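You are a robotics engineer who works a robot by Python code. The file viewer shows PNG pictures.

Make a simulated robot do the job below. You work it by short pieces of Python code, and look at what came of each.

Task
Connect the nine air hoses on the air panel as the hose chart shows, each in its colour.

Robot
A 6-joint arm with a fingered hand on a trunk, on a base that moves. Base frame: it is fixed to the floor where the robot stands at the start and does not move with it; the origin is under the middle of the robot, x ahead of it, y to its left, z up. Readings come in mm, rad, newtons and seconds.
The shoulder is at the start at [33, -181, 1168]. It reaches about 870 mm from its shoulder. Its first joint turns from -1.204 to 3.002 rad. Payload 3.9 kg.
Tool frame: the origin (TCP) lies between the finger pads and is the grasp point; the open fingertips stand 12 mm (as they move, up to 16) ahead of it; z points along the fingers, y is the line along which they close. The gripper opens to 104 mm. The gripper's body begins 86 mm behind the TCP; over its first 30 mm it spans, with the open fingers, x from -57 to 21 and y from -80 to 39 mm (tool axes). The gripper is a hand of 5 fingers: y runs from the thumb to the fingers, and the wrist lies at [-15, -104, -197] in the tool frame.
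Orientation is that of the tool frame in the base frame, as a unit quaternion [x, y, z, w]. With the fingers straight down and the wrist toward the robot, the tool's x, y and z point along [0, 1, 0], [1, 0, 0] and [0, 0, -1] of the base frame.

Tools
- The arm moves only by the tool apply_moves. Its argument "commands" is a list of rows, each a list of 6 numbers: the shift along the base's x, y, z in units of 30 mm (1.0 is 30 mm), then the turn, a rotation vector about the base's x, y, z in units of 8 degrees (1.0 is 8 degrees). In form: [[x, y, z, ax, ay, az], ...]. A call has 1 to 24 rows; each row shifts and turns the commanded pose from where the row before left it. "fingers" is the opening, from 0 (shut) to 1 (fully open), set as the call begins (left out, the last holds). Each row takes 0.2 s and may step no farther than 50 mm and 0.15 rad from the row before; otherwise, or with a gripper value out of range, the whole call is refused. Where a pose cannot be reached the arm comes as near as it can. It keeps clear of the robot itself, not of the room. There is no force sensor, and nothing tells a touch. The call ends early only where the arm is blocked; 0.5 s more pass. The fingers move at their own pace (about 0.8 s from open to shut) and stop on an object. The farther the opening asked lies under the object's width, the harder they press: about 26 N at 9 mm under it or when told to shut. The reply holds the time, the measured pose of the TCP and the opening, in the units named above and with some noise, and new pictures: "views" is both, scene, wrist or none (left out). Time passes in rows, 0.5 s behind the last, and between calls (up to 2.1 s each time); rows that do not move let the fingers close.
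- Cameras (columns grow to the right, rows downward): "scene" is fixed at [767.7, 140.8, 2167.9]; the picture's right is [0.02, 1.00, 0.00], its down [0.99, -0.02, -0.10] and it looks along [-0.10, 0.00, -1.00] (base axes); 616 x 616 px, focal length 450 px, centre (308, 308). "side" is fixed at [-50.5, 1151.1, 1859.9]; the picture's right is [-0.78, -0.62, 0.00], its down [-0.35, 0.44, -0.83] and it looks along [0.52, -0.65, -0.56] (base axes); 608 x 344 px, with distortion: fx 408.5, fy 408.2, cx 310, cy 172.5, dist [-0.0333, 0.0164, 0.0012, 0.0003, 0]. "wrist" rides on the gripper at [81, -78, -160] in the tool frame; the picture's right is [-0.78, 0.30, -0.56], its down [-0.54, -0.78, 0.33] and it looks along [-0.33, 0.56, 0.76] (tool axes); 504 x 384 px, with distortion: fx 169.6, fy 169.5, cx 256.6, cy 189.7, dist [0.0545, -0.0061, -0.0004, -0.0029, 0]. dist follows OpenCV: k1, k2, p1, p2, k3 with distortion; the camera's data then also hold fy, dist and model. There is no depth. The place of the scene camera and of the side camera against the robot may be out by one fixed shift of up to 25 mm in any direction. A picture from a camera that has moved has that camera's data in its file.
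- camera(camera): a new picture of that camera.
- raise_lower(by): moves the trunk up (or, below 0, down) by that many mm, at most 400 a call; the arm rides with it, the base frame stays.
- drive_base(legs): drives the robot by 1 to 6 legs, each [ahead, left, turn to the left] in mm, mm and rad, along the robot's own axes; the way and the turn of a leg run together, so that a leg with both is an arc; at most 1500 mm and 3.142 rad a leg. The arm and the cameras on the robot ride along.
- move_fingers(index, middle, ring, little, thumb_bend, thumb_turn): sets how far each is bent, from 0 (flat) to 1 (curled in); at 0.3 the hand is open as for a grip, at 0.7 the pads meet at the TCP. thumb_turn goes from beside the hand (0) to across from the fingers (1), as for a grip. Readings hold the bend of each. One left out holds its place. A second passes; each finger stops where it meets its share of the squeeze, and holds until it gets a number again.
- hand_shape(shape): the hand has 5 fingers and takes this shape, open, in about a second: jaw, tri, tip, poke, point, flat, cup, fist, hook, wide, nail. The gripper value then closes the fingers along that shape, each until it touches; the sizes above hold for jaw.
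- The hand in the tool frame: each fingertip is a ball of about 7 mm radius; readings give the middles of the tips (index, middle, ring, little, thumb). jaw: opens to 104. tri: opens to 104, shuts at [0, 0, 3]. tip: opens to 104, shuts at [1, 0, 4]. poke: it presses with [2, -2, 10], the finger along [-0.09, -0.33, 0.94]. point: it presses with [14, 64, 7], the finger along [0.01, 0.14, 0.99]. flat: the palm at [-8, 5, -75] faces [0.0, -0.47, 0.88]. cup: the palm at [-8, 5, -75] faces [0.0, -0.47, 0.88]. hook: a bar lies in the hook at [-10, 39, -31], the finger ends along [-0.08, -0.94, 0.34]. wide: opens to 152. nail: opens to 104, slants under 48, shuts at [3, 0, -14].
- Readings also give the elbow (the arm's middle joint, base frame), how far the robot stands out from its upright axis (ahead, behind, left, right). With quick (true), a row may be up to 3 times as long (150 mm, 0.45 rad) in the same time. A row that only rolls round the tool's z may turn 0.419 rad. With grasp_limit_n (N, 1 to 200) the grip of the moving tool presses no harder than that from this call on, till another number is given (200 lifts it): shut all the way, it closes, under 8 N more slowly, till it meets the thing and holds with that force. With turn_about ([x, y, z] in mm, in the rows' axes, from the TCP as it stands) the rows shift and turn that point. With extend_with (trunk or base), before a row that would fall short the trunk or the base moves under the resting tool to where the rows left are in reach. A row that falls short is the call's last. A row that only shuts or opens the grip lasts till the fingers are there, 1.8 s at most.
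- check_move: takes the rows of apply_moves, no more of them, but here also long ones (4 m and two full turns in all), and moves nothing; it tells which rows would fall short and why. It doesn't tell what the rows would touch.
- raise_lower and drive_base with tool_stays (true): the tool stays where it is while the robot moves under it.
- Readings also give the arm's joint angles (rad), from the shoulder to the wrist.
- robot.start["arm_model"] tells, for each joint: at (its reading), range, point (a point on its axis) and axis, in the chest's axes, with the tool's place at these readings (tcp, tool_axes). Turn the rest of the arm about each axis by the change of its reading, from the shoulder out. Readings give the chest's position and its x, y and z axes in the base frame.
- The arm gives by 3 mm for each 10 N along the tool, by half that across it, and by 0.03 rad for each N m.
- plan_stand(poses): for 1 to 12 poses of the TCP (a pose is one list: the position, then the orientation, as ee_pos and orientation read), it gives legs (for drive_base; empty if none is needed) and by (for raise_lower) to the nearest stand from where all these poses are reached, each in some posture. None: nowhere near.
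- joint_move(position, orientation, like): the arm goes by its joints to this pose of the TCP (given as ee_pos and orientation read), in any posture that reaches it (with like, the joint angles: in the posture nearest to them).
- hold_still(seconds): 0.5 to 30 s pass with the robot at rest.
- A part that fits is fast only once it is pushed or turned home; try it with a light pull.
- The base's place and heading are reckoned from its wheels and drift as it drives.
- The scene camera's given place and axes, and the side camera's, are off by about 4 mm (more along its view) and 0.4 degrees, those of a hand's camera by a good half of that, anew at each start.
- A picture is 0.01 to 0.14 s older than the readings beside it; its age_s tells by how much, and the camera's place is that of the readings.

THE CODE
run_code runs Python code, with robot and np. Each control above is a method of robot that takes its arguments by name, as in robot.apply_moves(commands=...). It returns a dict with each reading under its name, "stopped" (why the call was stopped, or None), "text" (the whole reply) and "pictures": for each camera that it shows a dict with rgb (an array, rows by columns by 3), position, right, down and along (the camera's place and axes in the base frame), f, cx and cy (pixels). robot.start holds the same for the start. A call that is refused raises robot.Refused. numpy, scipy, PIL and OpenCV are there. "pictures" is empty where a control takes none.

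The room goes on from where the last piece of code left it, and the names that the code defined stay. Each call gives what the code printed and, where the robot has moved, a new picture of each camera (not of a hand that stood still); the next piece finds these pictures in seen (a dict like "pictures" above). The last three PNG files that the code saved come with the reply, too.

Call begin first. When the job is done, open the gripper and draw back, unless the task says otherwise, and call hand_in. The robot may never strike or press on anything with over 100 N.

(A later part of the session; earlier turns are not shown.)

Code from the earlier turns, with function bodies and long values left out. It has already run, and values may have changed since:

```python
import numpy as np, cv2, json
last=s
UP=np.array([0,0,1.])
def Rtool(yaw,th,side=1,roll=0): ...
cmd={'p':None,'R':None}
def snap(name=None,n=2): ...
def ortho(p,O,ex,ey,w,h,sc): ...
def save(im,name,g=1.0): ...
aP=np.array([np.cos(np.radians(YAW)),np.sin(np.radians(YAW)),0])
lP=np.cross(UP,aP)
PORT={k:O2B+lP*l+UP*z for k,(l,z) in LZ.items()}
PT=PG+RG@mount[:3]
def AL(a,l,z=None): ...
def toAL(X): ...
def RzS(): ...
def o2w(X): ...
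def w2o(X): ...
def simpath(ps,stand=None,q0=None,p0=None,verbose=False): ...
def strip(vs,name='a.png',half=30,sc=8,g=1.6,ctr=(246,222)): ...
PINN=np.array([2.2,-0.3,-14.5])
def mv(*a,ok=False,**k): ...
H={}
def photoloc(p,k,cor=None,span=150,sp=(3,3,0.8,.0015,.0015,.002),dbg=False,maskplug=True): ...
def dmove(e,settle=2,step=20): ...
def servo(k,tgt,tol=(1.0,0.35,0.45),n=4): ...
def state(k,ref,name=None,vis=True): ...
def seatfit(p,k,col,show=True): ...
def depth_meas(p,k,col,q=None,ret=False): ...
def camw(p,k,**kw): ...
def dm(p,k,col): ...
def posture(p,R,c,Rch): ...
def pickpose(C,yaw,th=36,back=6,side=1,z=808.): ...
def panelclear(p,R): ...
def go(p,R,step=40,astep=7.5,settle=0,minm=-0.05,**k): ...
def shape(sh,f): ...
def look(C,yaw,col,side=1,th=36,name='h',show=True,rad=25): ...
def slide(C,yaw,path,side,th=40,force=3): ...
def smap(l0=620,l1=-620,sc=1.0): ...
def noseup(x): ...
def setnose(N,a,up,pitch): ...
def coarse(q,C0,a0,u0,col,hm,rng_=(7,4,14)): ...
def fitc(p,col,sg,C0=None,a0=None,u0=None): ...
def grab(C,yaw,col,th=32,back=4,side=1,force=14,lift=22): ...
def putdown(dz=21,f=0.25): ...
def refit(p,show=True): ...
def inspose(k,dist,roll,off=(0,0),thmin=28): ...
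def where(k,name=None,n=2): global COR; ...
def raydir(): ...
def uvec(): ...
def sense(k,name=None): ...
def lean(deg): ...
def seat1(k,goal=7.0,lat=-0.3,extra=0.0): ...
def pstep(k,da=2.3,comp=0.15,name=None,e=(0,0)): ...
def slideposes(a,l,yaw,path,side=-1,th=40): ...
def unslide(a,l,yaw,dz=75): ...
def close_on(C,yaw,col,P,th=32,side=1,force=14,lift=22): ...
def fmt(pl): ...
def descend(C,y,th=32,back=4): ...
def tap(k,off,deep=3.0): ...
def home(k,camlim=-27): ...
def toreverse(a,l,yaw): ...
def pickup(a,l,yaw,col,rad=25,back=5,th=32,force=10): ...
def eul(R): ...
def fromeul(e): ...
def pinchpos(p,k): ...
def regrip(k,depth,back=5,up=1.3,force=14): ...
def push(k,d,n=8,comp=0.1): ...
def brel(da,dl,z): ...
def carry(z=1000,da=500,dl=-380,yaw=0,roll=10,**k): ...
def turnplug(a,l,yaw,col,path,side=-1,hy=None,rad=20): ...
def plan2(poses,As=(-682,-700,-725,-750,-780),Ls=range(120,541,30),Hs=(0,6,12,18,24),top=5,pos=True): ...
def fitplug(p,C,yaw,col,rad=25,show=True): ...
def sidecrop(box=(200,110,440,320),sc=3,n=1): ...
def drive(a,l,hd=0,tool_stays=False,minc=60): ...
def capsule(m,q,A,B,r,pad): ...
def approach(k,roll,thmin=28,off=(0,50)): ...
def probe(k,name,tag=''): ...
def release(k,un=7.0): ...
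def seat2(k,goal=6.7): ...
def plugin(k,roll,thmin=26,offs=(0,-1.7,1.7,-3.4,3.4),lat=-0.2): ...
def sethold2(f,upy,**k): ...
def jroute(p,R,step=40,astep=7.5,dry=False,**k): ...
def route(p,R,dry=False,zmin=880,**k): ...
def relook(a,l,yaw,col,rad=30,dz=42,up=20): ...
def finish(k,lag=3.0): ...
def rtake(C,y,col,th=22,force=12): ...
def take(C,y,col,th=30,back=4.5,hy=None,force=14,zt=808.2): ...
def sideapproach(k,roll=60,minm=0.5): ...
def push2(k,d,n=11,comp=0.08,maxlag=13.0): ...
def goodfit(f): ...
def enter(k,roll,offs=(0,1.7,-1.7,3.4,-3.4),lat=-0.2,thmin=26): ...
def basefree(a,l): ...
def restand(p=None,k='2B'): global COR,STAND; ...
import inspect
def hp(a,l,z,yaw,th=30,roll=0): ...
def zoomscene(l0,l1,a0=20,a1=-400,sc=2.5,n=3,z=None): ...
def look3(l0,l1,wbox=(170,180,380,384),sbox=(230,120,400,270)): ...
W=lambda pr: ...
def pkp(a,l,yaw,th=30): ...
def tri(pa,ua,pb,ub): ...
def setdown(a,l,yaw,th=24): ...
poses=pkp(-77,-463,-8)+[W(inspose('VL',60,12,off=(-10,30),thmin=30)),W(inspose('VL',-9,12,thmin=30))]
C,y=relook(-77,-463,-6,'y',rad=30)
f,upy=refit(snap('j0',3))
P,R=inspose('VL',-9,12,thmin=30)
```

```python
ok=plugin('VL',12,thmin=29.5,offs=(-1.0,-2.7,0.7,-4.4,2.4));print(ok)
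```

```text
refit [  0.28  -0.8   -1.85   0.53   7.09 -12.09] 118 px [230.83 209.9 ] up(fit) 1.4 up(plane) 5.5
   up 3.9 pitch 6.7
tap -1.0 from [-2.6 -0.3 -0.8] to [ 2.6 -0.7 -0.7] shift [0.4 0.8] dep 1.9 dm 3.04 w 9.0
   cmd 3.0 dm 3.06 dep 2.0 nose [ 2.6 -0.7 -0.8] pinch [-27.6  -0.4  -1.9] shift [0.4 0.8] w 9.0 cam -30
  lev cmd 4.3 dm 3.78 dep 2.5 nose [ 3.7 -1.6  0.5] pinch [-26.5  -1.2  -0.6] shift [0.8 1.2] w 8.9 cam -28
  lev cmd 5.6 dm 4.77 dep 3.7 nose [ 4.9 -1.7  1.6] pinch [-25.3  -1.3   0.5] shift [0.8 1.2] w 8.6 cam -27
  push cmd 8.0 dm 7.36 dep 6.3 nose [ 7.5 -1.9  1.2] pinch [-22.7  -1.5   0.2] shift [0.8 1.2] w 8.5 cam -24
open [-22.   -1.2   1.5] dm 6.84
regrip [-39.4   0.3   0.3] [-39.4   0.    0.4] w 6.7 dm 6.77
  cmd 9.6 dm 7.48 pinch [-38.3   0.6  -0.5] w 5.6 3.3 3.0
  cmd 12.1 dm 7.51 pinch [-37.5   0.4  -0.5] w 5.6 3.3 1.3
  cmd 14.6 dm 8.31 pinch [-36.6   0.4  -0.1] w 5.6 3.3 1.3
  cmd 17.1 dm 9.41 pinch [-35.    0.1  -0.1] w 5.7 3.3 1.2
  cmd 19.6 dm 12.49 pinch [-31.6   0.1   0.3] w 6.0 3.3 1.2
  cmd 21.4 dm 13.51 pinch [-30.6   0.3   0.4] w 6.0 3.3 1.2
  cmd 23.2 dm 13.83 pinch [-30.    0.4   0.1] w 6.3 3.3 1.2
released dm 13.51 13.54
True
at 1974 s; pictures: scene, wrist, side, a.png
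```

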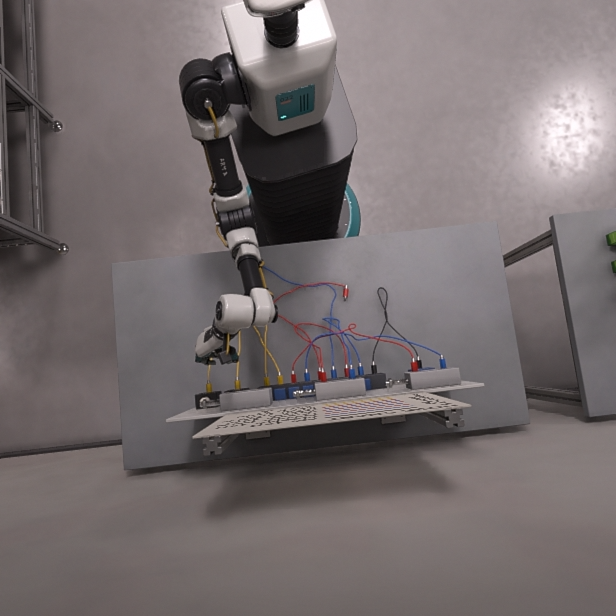

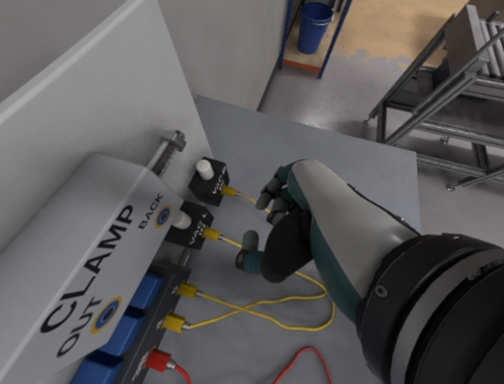

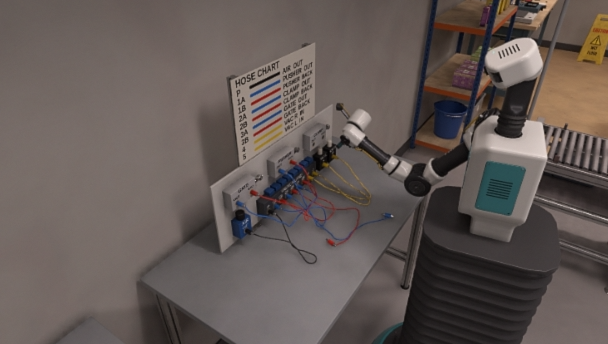

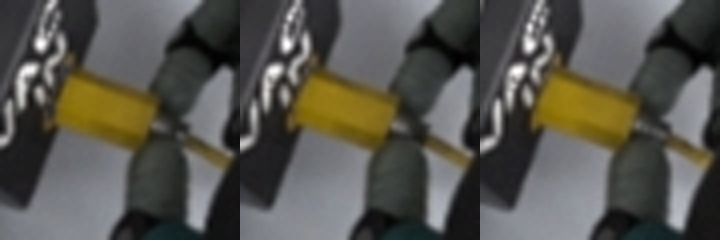

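```python
COLS={'P':'k','AIR':'k','1A':'b','PO':'b','1B':'r','PB':'r','2A':'b','CO':'b','2B':'r','CB':'r','3A':'b','GO':'b','3B':'r','GB':'r','4':'y','VR':'y','5':'y','VL':'y'}
def viewpose(k,ca=-45,dz=150,dl=0,th=40,roll=20):
    aO=RzS().T@aP;R=Rtool(np.degrees(np.arctan2(aO[1],aO[0])),th,1,roll)
    Cc=w2o(PORT[k]+aP*ca+lP*dl+UP*dz);return Cc-R@PT,R
for dz,th in ((150,50),(170,60),(200,60),(220,45)):
    P,R=viewpose('VL',dz=dz,th=th);print(dz,th,toAL(o2w(P)).round(),simpath([(P,R)])[0],panelclear(o2w(P),R))
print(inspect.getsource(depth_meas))
```

```text
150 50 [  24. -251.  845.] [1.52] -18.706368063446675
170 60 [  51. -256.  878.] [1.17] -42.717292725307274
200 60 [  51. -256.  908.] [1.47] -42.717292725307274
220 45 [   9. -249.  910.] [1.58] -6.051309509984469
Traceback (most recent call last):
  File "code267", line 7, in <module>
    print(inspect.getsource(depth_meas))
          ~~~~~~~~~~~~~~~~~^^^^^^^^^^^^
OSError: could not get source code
at 1974 s; pictures: none, as the robot has not moved
```

```python
def check(k,ca=-50,dz=225,th=26,roll=15,dl=10,n=4):
    P,R=viewpose(k,ca=ca,dz=dz,th=th,roll=roll,dl=dl)
    if panelclear(o2w(P),R)<15: raise RuntimeError('close')
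    go(P,R,step=25,astep=5,settle=2);p=snap('c'+k,n);q=camw(p,k,maskplug=False)
    d=depth_meas(p,k,COLS[k],q=q);q=dict(q);q['rgb']=p['rgb']
    im=ortho(q,PORT[k]+aP*12+lP*22,-lP,-aP,44,56,5);im=np.clip(im*2.0,0,255).astype(np.uint8)
    cv2.line(im,(0,60),(30,60),(0,255,0),1);cv2.line(im,(190,60),(220,60),(0,255,0),1);cv2.putText(im,'%s %.2f'%(k,d),(4,272),0,0.6,(255,255,255),2)
    return d,im
res={}
for k in ('VR','VL','5','4'):
    res[k]=check(k);print(k,res[k][0])
save(np.hstack([res[k][1] for k in ('4','5','VL','VR')]),'o.png')
```

```text
VR 13.5
VL 13.69
5 14.09
4 13.56
at 1979 s; pictures: scene, wrist, side, o.png
```

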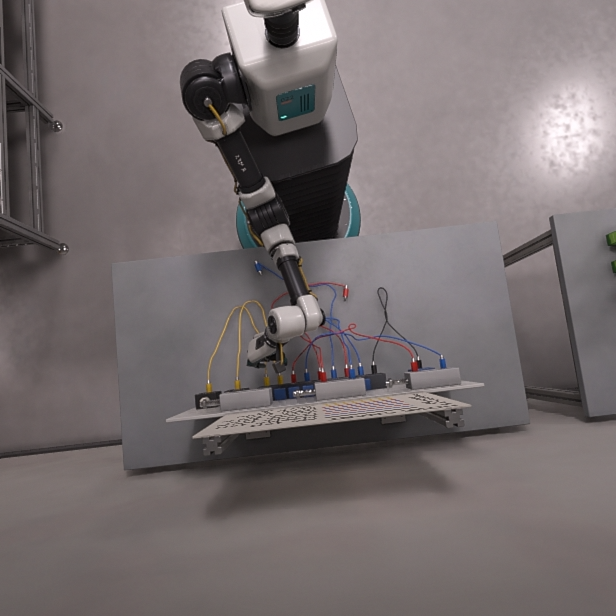

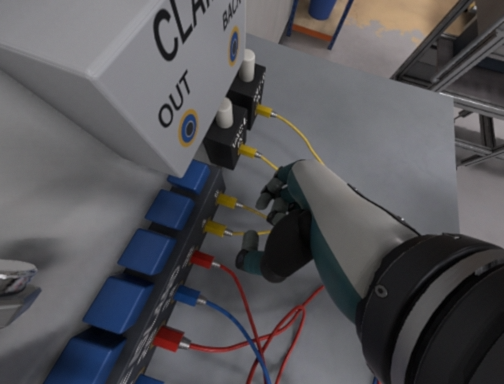

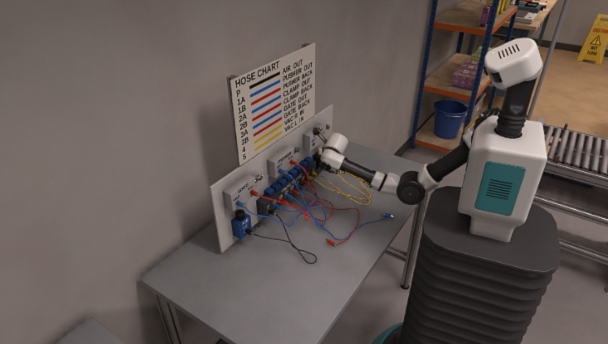

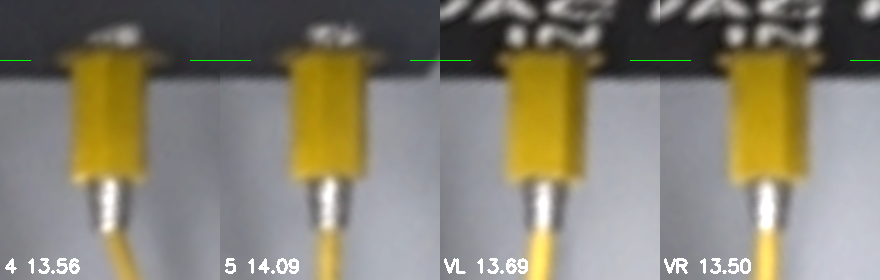

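```python
go(cmd['p']+RzS().T@(-aP*50)+UP*40,cmd['R'],step=25)
route(*hp(-130,-330,1030,5,36),step=30,settle=2)
save(zoomscene(300,-400,a1=-440,sc=2.0),'m.png');save(np.clip(sidecrop((250,140,420,280),6,n=3)*1.3,0,255).astype(np.uint8),'s.png')
```

```text
at 1984 s; pictures: scene, wrist, side, m.png, s.png
```

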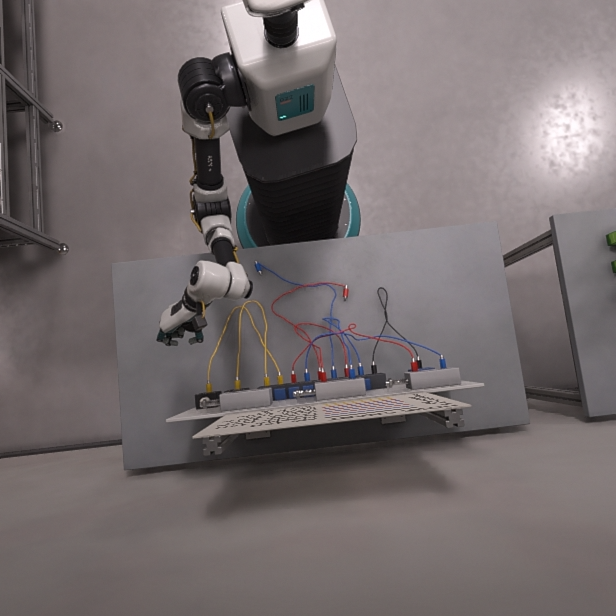

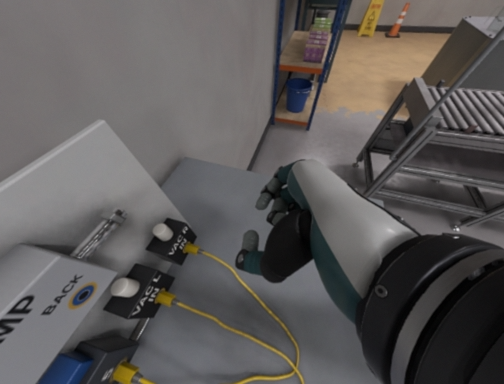

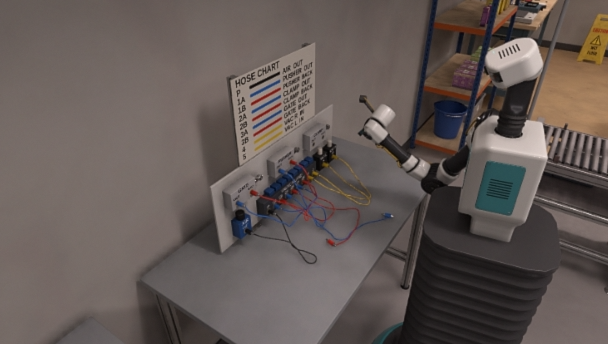

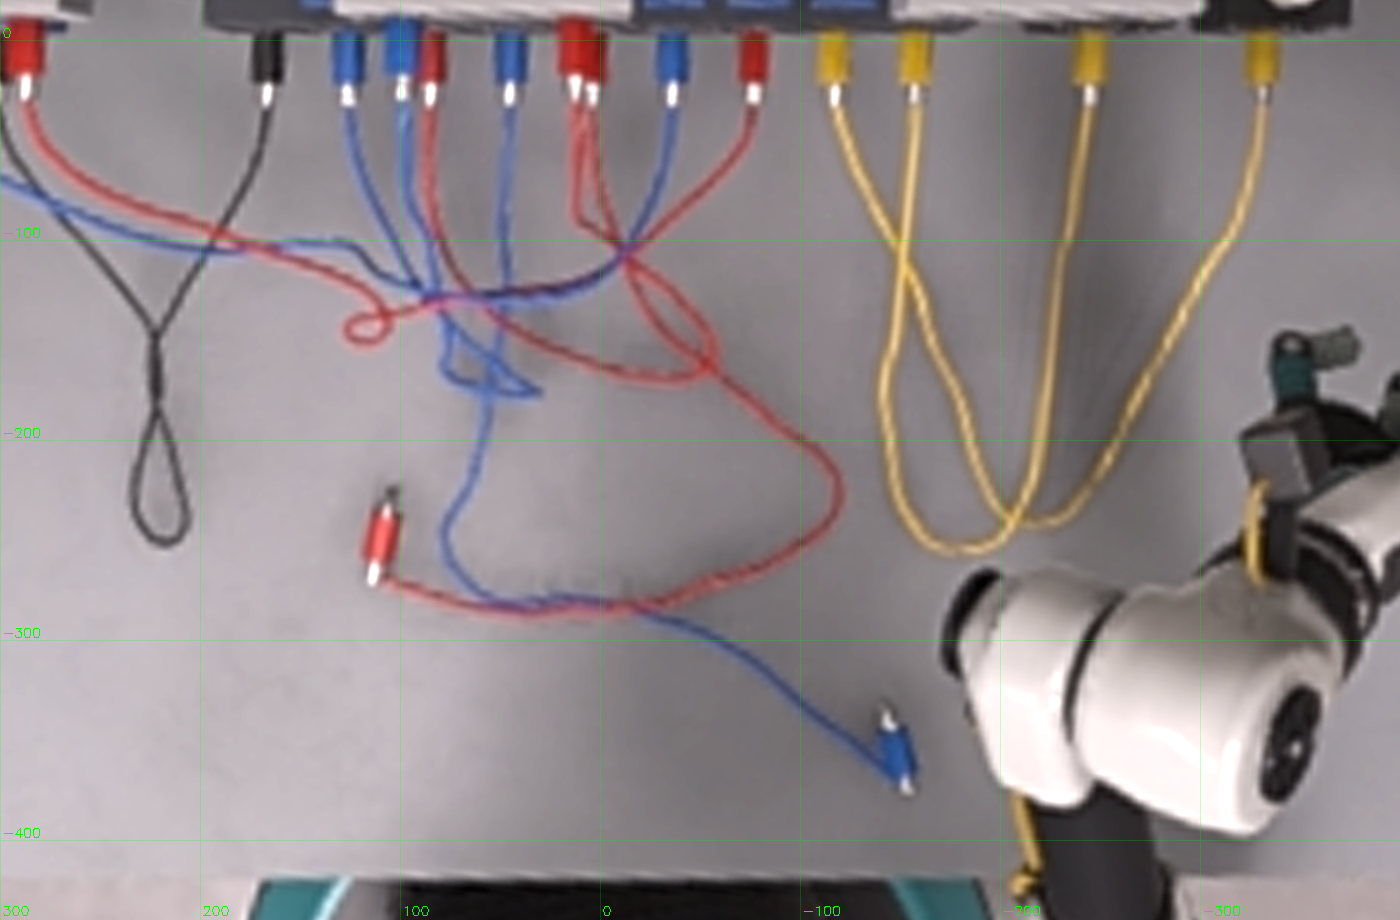

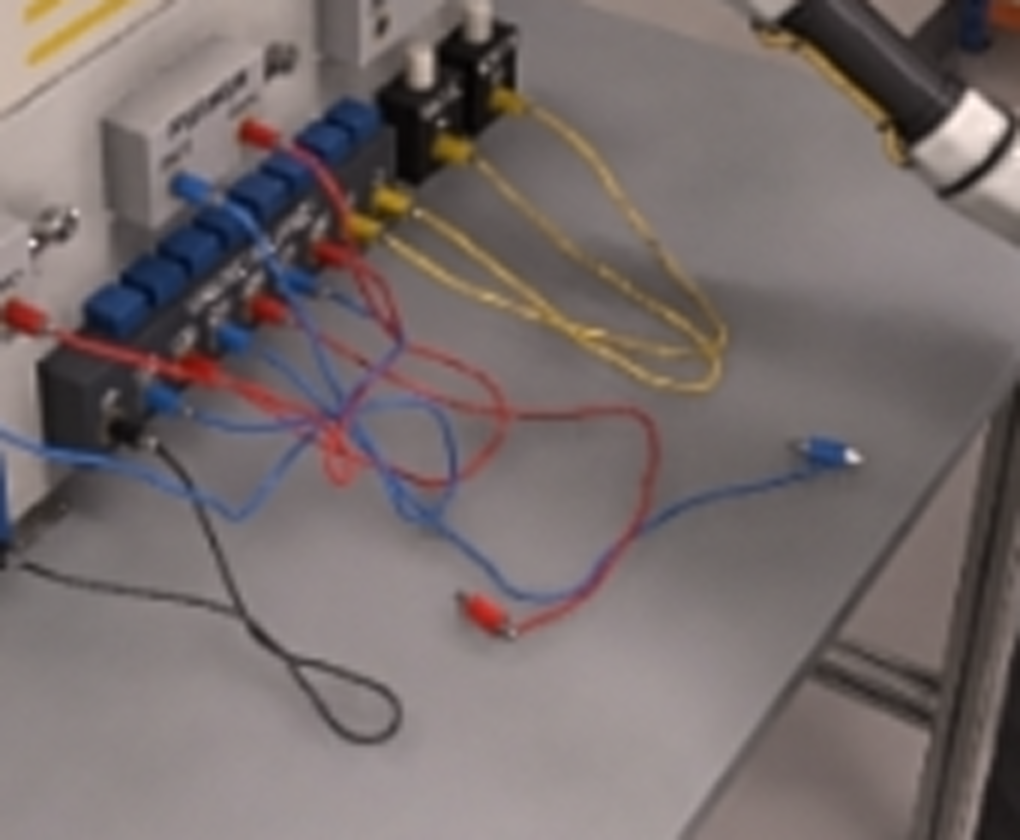

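```python
pr=lambda rs:[tuple(float(x) for x in np.round(r[:5],2)) for r in rs]
print('pick',pr(plan2(pkp(-248,108,-2),As=(-720,-760,-800,-850),Ls=range(200,560,40),Hs=(0,5,10),top=5)))
for k,rolls in (('CB',(5,15,25)),('CO',(0,5,12))):
  for roll in rolls:
    poses=[W(inspose(k,90,roll,off=(0,20),thmin=27)),W(inspose(k,30,roll,thmin=27)),W(inspose(k,-9,roll,thmin=27))]
    P,R=inspose(k,-9,roll,thmin=27)
    print(k,roll,toAL(o2w(P+R@PT)).round(),pr(plan2(poses,As=(-690,-715,-745),Ls=range(20,330,30),Hs=(0,4,8),top=3)))
```

```text
pick [(0.91, 1.32, -850.0, 400.0, 10.0), (0.9, 1.3, -800.0, 440.0, 10.0), (0.89, 1.91, -850.0, 440.0, 10.0), (0.88, 1.36, -720.0, 480.0, 10.0), (0.88, 1.61, -760.0, 480.0, 10.0)]
CB 5 [ -17. -165. 1182.] [(1.06, 1.17, -715.0, 80.0, 0.0), (1.06, 1.18, -715.0, 110.0, 0.0), (1.06, 1.22, -715.0, 140.0, 0.0)]
CB 15 [ -17. -195. 1190.] [(1.0, 1.35, -690.0, 290.0, 8.0), (0.98, 1.16, -715.0, 260.0, 8.0), (0.93, 1.15, -690.0, 290.0, 4.0)]
CB 25 [ -17. -226. 1193.] [(1.01, 1.19, -690.0, 260.0, 8.0), (0.91, 1.12, -690.0, 290.0, 8.0), (0.81, 1.01, -690.0, 260.0, 4.0)]
CO 0 [ -17.  -78. 1176.] [(1.04, 1.22, -690.0, 170.0, 0.0), (1.04, 1.29, -715.0, 170.0, 0.0), (1.04, 1.12, -745.0, 80.0, 8.0)]
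CO 5 [ -17.  -93. 1182.] [(1.02, 1.2, -715.0, 200.0, 0.0), (1.01, 1.18, -715.0, 170.0, 0.0), (1.0, 1.22, -715.0, 230.0, 0.0)]
CO 12 [ -17. -114. 1189.] [(0.93, 1.15, -715.0, 320.0, 8.0), (0.89, 1.15, -690.0, 320.0, 0.0), (0.85, 1.07, -715.0, 260.0, 0.0)]
at 1984 s; pictures: none, as the robot has not moved
```

```python
drive(-770,470,10);print(toAL(o2w(cmd['p'])).round());restand(k='1B')
route(*hp(-275,110,940,0,30),step=25)
C,y=relook(-248,106,-2,'r',rad=25)
```

```text
base a,l,hd [-768.6  456.3   10.4]
[-212.  139. 1031.]
stand [-2.9994 12.8484  0.0232] px 7104 rms 1.8 REJECTED
plug [-246.4  104.4  805.3] yaw -9.6 -8.8 e 0.92 66
at 1994 s; pictures: scene, wrist, side, h.png
```

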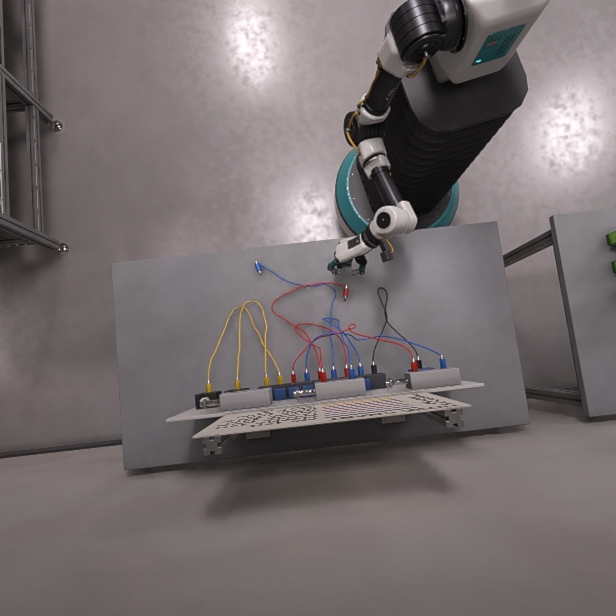

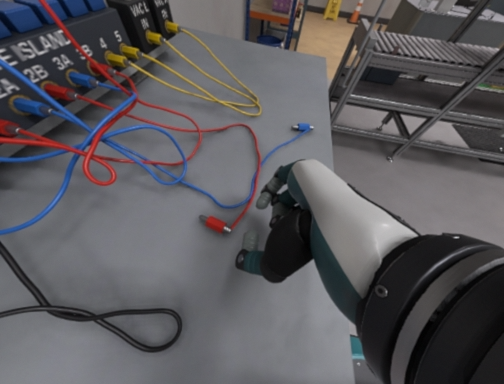

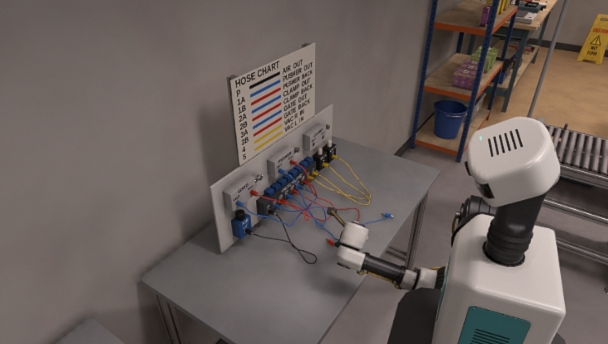

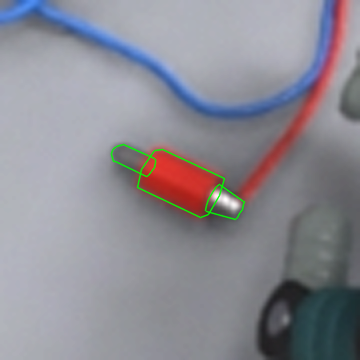

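```python
take(C,y,'r')
go(cmd['p']+UP*30,cmd['R'],step=12,settle=1)
f,upy=refit(snap('j0',3));sethold2(f,upy);print(last['width'])
```

```text
at 9 mm: moved [-0.4  0.3  0. ] yaw 0.4
touch z 808.7 back 6.0 lateral 0.0 yaw 0.5
widths 7.5 6.0 4.4
  open [ 0.22 -0.29 -0.63  1.02  1.83 -2.13] 92 held [-0.   -0.34 -8.41 -8.8   7.85 -0.94] 178 nose up 0.2 -4.9
  hold: nose [25.27  3.77  8.54] up -5.1 pitch 6.0 yaw -9.7 lever 30.7
  refit [-1.04  2.43 -2.06 -9.92  0.34 -0.12] 281 px [231.32 211.11] up(fit) -1.9 up(plane) 3.9
   up 1.5 pitch 6.6
3.9
at 2003 s; pictures: scene, wrist, side, a.png
```

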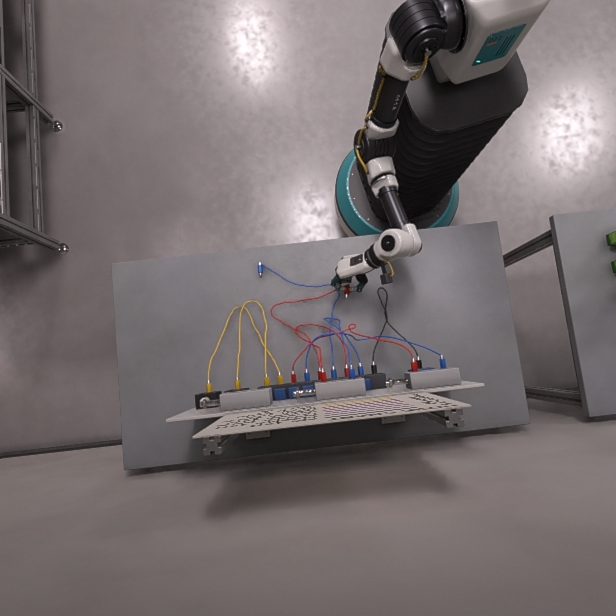

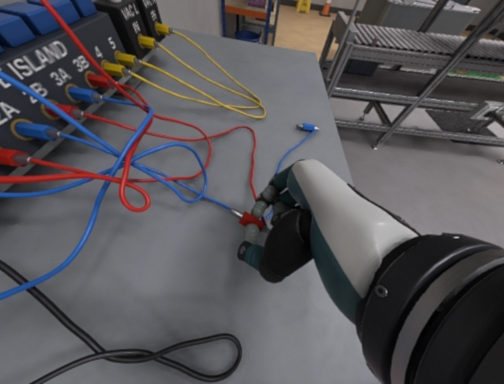

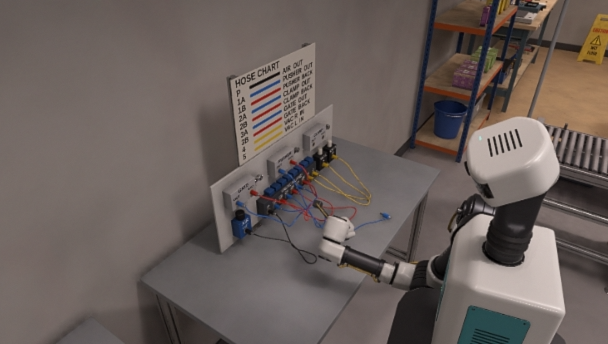

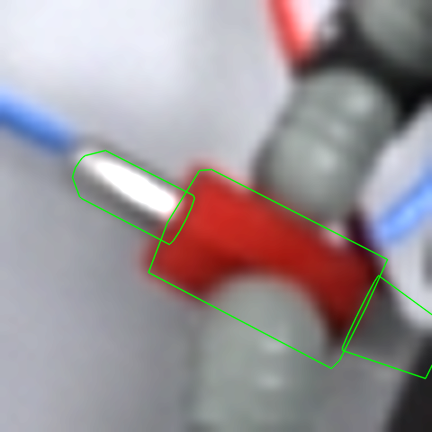

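```python
R=Rtool(5,30,1);P=w2o(AL(-262,128,811))-R@PINN
go(P+UP*14,R,step=10,astep=4);mv(P,step=4,settle=2,quiet=True);snap('sd0');print(last['width'])
mv(fingers=0.25,settle=4,quiet=True);snap('sd1');mv(cmd['p']+UP*30,settle=1,quiet=True)
strip(['sd0','sd1'],half=36,sc=5,g=1.6)
C,y=relook(-258,128,0,'r',rad=30)
```

```text
4.3
plug [-257.4  126.6  805.3] yaw 20.7 20.8 e 1.07 91
at 2013 s; pictures: scene, wrist, side, a.png, h.png
```

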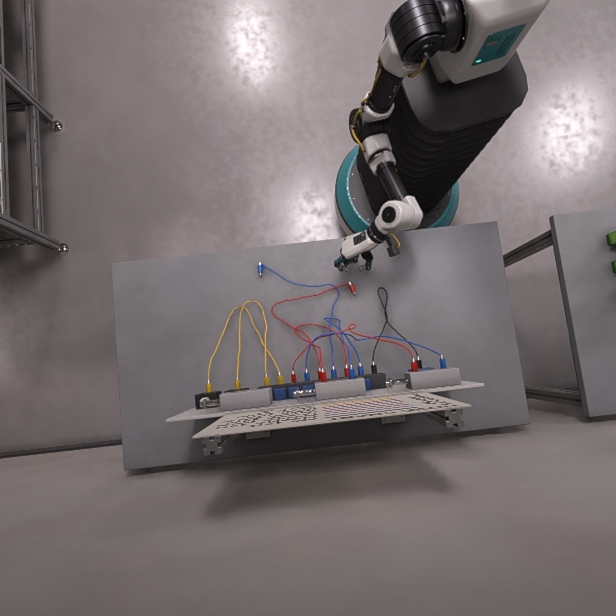

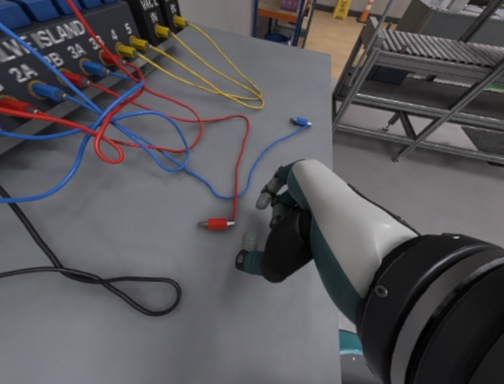

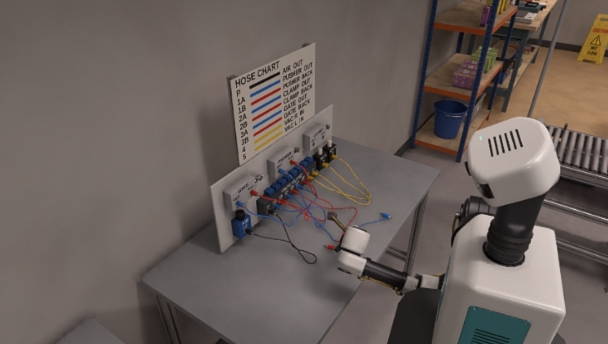

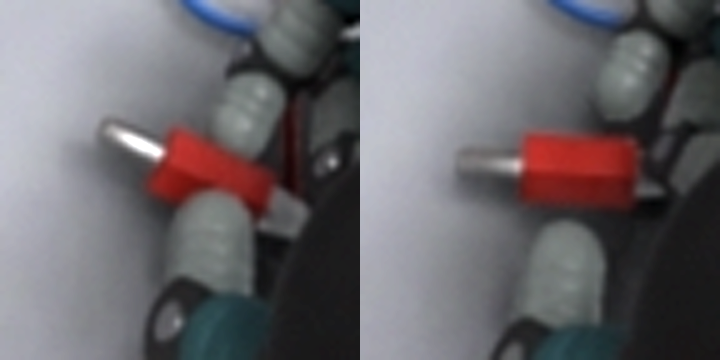

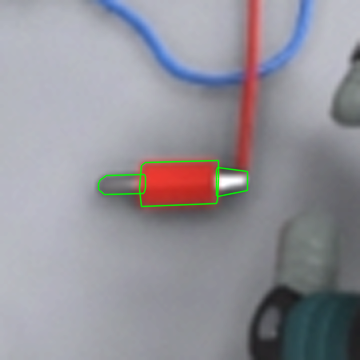

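```python
C,y=relook(-257,127,21,'r',rad=25)
take(C,y,'r')
go(cmd['p']+UP*25,cmd['R'],step=12,settle=1)
f,upy=refit(snap('j0',3));sethold2(f,upy);print(last['width'],last['fingertips'])
```

```text
plug [-258.   127.   805.3] yaw 21.2 21.7 e 1.12 79
at 9 mm: moved [ 1.  -0.5  0. ] yaw 0.1
touch z 808.5 back 4.4 lateral 0.8 yaw -0.0
widths 12.6 12.3 11.4
  open [ 0.22 -0.9  -2.04  0.11  0.31 -3.28] 94 held [-1.9  -2.57 -0.63 11.03  1.37 -5.39] 144 nose up -1.9 -0.0
  hold: nose [25.39 -4.34  0.58] up 1.9 pitch 1.1 yaw 11.1 lever 27.9
  squeezed 10.7 10.8
  refit [-1.79 -3.08 -1.47 10.91  1.43 -5.13] 179 px [231.89 214.86] up(fit) -0.8 up(plane) -4.8
   up -2.3 pitch -10.5
10.8 [[3.0, 11.2, -13.1], [-8.0, -1.4, -57.8], [-24.6, -5.1, -64.4], [-36.9, -5.3, -70.0], [3.2, -13.8, -14.9]]
at 2028 s; pictures: scene, wrist, side, h.png, a.png
```

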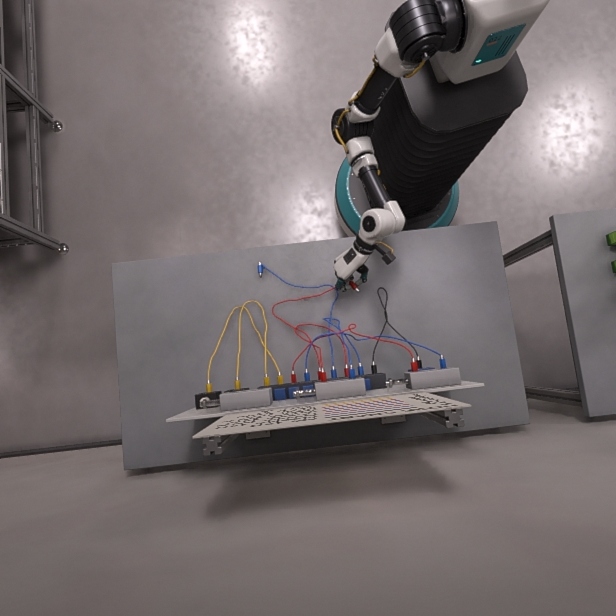

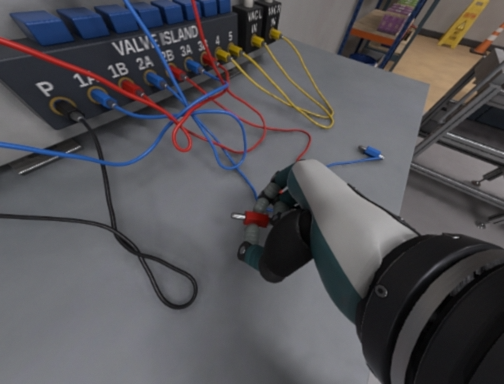

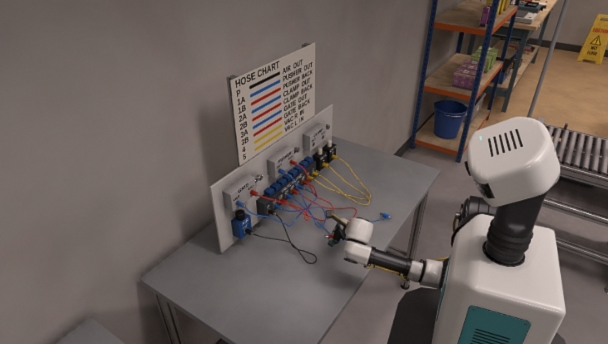

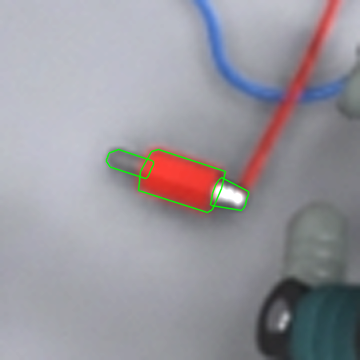

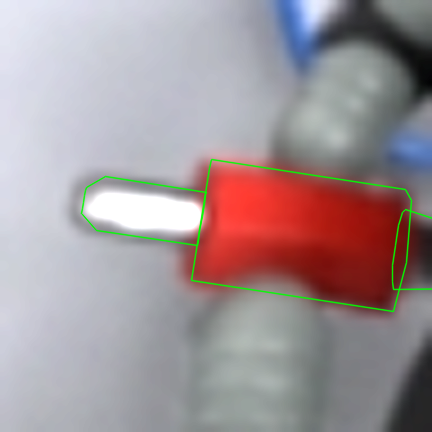

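```python
R=Rtool(35,30,1);P=w2o(AL(-312,128,809.5))-R@PINN
print(simpath([(P+UP*14,R),(P,R)]+[(w2o(a),b) for a,b in pkp(-308,130,48)])[0])
go(P+UP*12,R,step=10,astep=4);mv(P,step=4,settle=2,quiet=True);snap('sd0');print(last['width'])
mv(fingers=0.25,settle=4,quiet=True);snap('sd1');mv(cmd['p']+UP*30,settle=1,quiet=True)
C,y=relook(-308,130,48,'r',rad=30)
```

```text
[1.94, 2.02, 2.09, 1.09]
10.8
plug [-307.9  130.1  805.3] yaw 52.9 52.7 e 1.05 100
at 2039 s; pictures: scene, wrist, side, h.png
```

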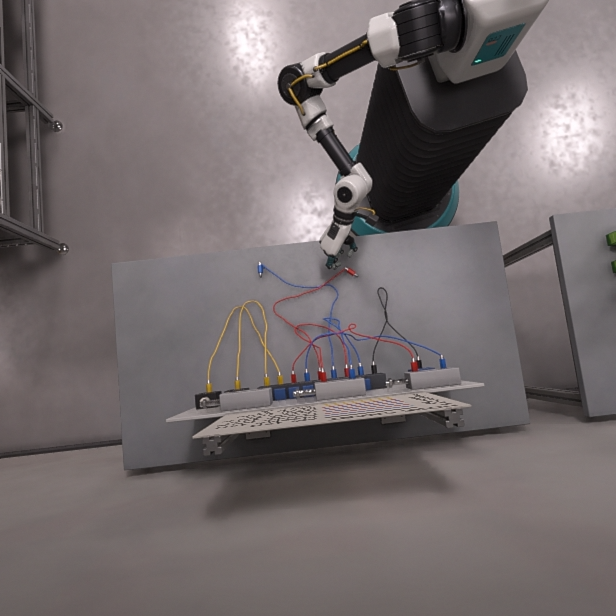

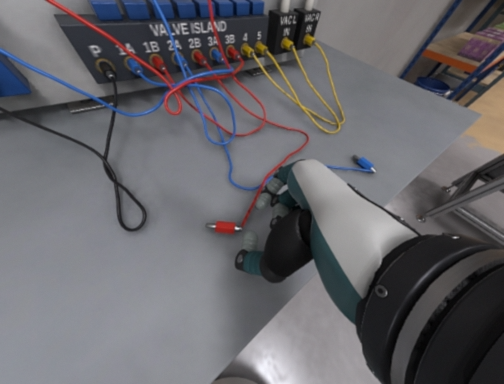

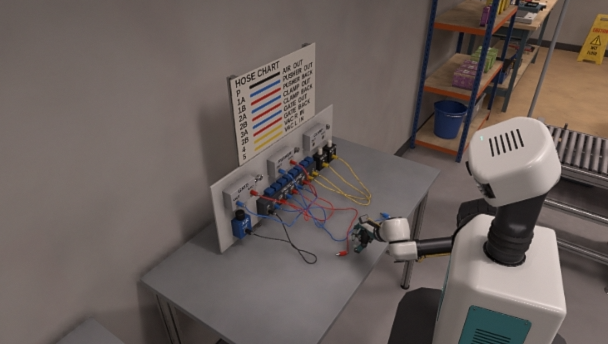

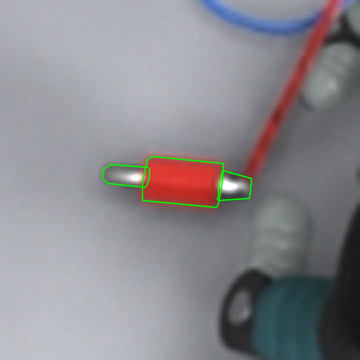

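```python
take(C,y,'r')
go(cmd['p']+UP*20,cmd['R'],step=12,settle=1)
f,upy=refit(snap('j0',3));sethold2(f,upy);print(last['width'],last['fingertips'])
```

```text
at 9 mm: moved [-0.1 -0.   0. ] yaw 0.7
touch z 809.1 back 3.4 lateral 0.6 yaw 0.8
widths 10.3 10.3 7.9
  open [ 0.02 -0.58 -1.29 -0.51 -1.44 -3.2 ] 162 held [-1.44  1.69  0.7  -4.24 -6.79 -2.66] 142 nose up -1.9 -2.4
  hold: nose [23.64 -1.9   2.91] up -0.4 pitch -5.4 yaw -3.6 lever 27.5
  refit [ -0.48   0.62   0.07   1.44   3.18 -10.62] 139 px [231.41 213.62] up(fit) 1.5 up(plane) -1.5
   up 0.5 pitch 1.6
7.8 [[3.5, 10.0, -13.4], [-8.9, -2.1, -58.1], [-25.3, -4.5, -65.8], [-36.4, -5.2, -69.8], [1.8, -14.1, -15.9]]
at 2048 s; pictures: scene, wrist, side, a.png
```

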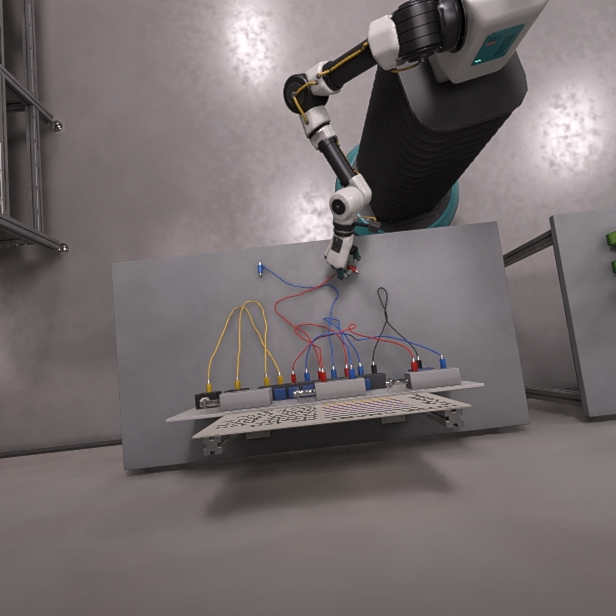

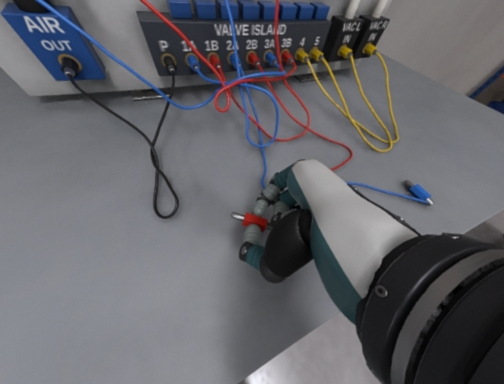

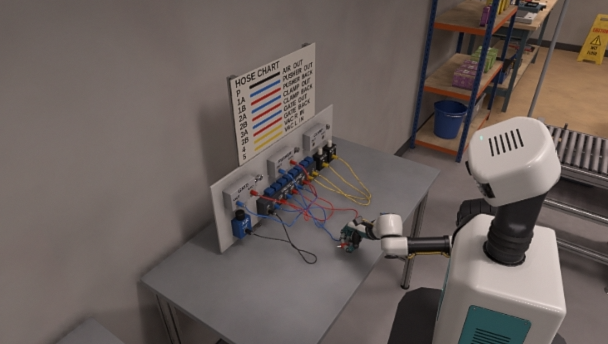

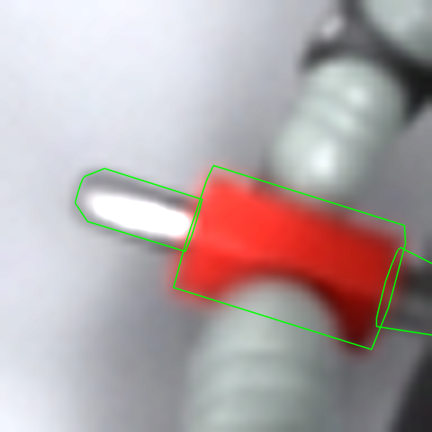

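```python
seq=[(-285,105,880,35,32),(-245,70,950,15,40),(-215,30,1010,8,48)]
print(simpath([hp(*s) for s in seq])[0])
for s in seq: route(*hp(*s),step=18,astep=5)
drive(-770,320,8);print(toAL(o2w(cmd['p'])).round(),last['width'])
look3(200,-330,wbox=(140,130,380,384),sbox=(260,130,420,270))
```

```text
[1.53, 1.51, 1.45]
base a,l,hd [-771.3  320.3    8.1]
[-230. -132. 1009.] 7.8
at 2057 s; pictures: scene, wrist, side, m.png
```

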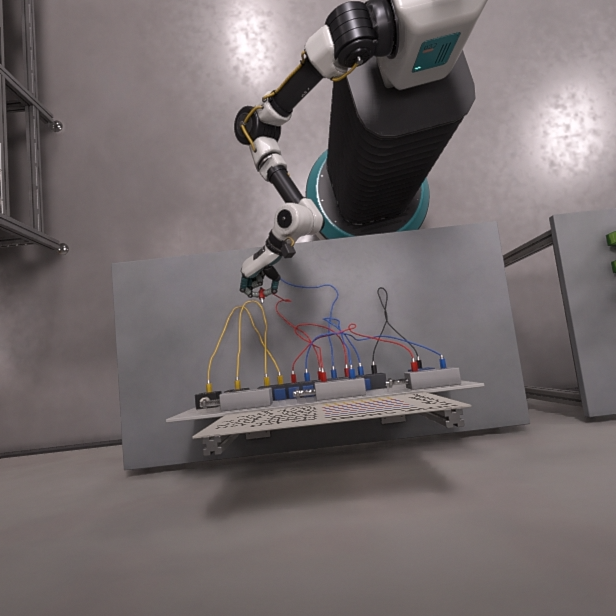

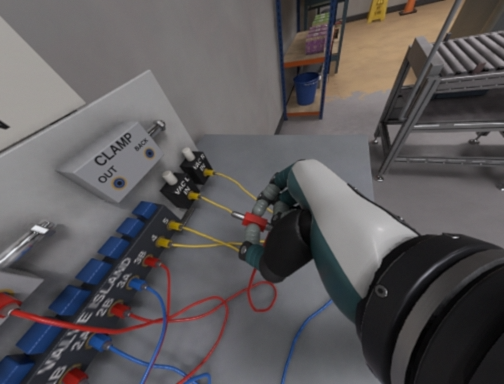

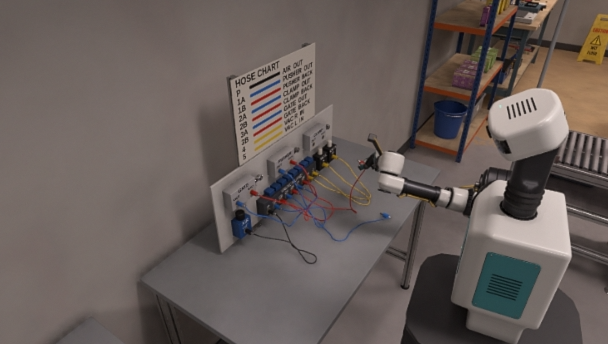

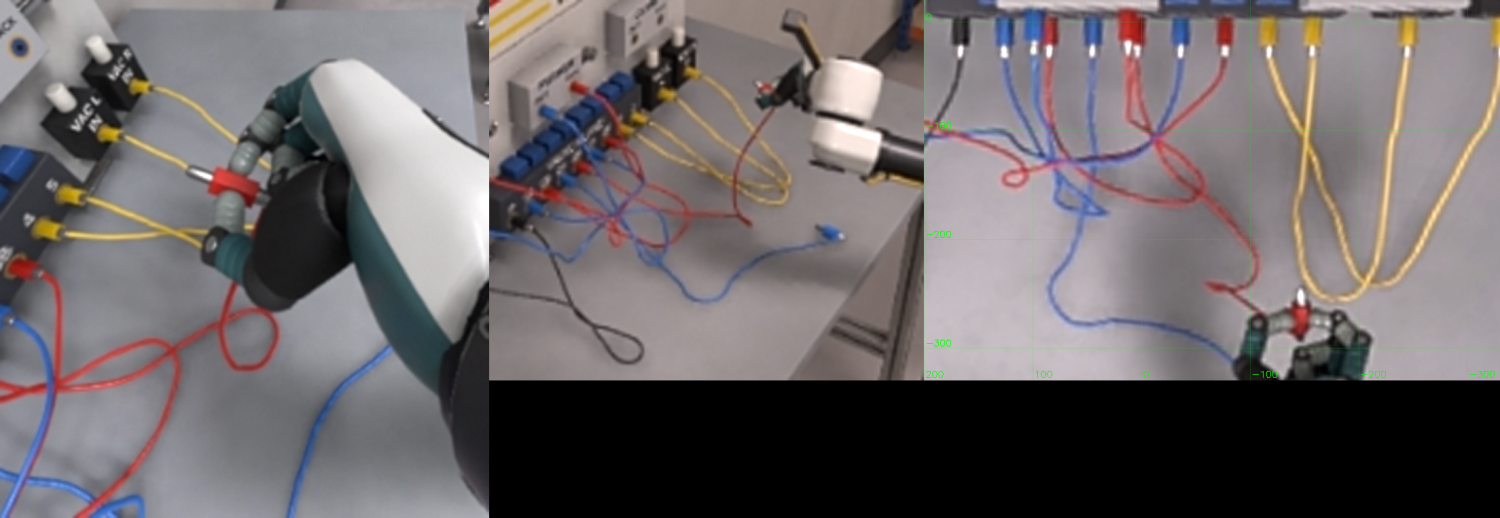

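```python
route(*hp(-160,-170,1020,5,42),step=15,astep=4)
drive(-715,140,1,tool_stays=True)
route(*hp(-115,-205,1015,5,33,5),step=15,astep=4,settle=2);restand(k='CB')
f,upy=refit(snap('j0',3));print(last['width'])
look3(200,-330,wbox=(140,130,380,384),sbox=(260,130,420,270))
```

```text
base a,l,hd [-710.3  137.3    0.8]
stand [-3.6426 15.5856  0.0216] px 7268 rms 0.96 
  refit [ 1.47 -0.25 -4.56 -0.06 18.03 -1.92] 177 px [231.26 211.32] up(fit) 3.5 up(plane) 3.9
7.0
at 2066 s; pictures: scene, wrist, side, a.png, m.png
```

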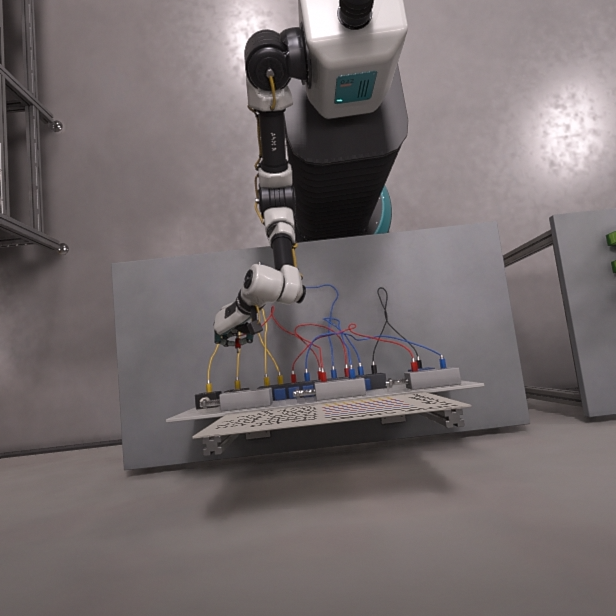

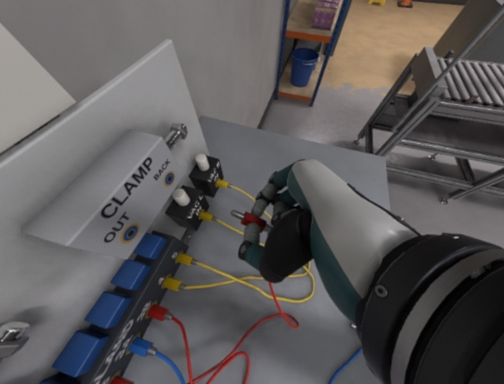

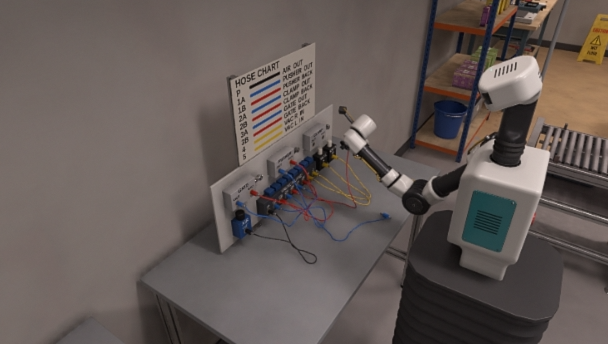

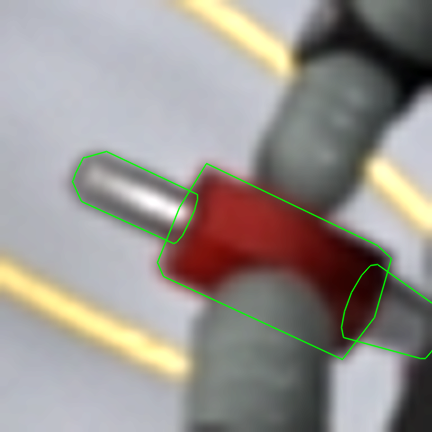

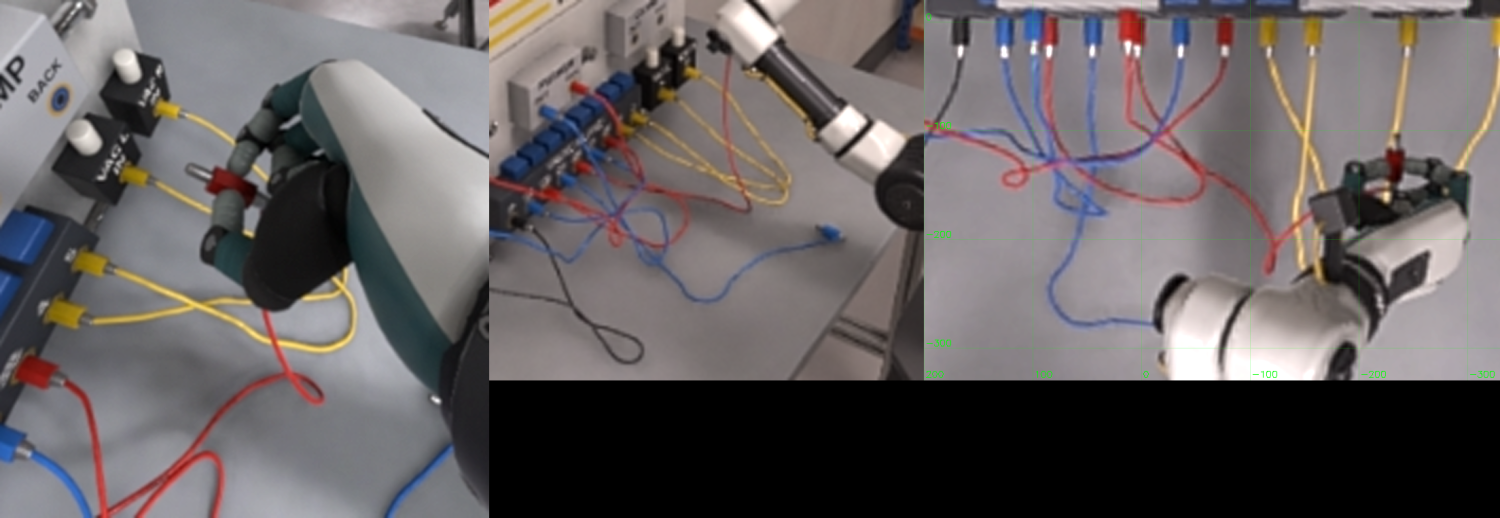

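```python
sethold2(f,upy)
for roll in (5,10):
  for thm in (23,25,27):
    ps=[inspose('CB',55,roll,thmin=thm),inspose('CB',20,roll,thmin=thm),inspose('CB',-9,roll,thmin=thm)]
    print(roll,thm,simpath(ps)[0],round(H['mis'],1),toAL(o2w(ps[2][0]+ps[2][1]@PT)).round(),round(panelclear(o2w(ps[2][0]),ps[2][1])))
go(*inspose('CB',55,5,thmin=25),step=15,astep=4,settle=2);restand(k='CB')
f,upy=refit(snap('j0',3));sethold2(f,upy);print(last['width'])
```

```text
up 4.2 pitch 12.6
5 23 [1.4, 1.69, 1.29] 5.6 [  -7. -167. 1185.] -16
5 25 [1.46, 1.77, 1.42] 7.6 [ -13. -167. 1184.] -10
5 27 [1.51, 1.85, 1.54] 9.6 [ -18. -167. 1183.] -4
10 23 [1.32, 1.55, 1.3] 5.6 [  -7. -182. 1189.] -16
10 25 [1.37, 1.63, 1.44] 7.6 [ -13. -182. 1189.] -10
10 27 [1.42, 1.71, 1.56] 9.6 [ -18. -182. 1188.] -4
stand [-3.4272 15.0972  0.0206] px 5188 rms 1.04 
  refit [ 0.99  0.45 -3.5  -5.54 11.24 -0.59] 150 px [231.74 210.7 ] up(fit) 1.6 up(plane) 5.7
   up 4.1 pitch 12.5
7.1
at 2067 s; pictures: scene, wrist, side, a.png
```

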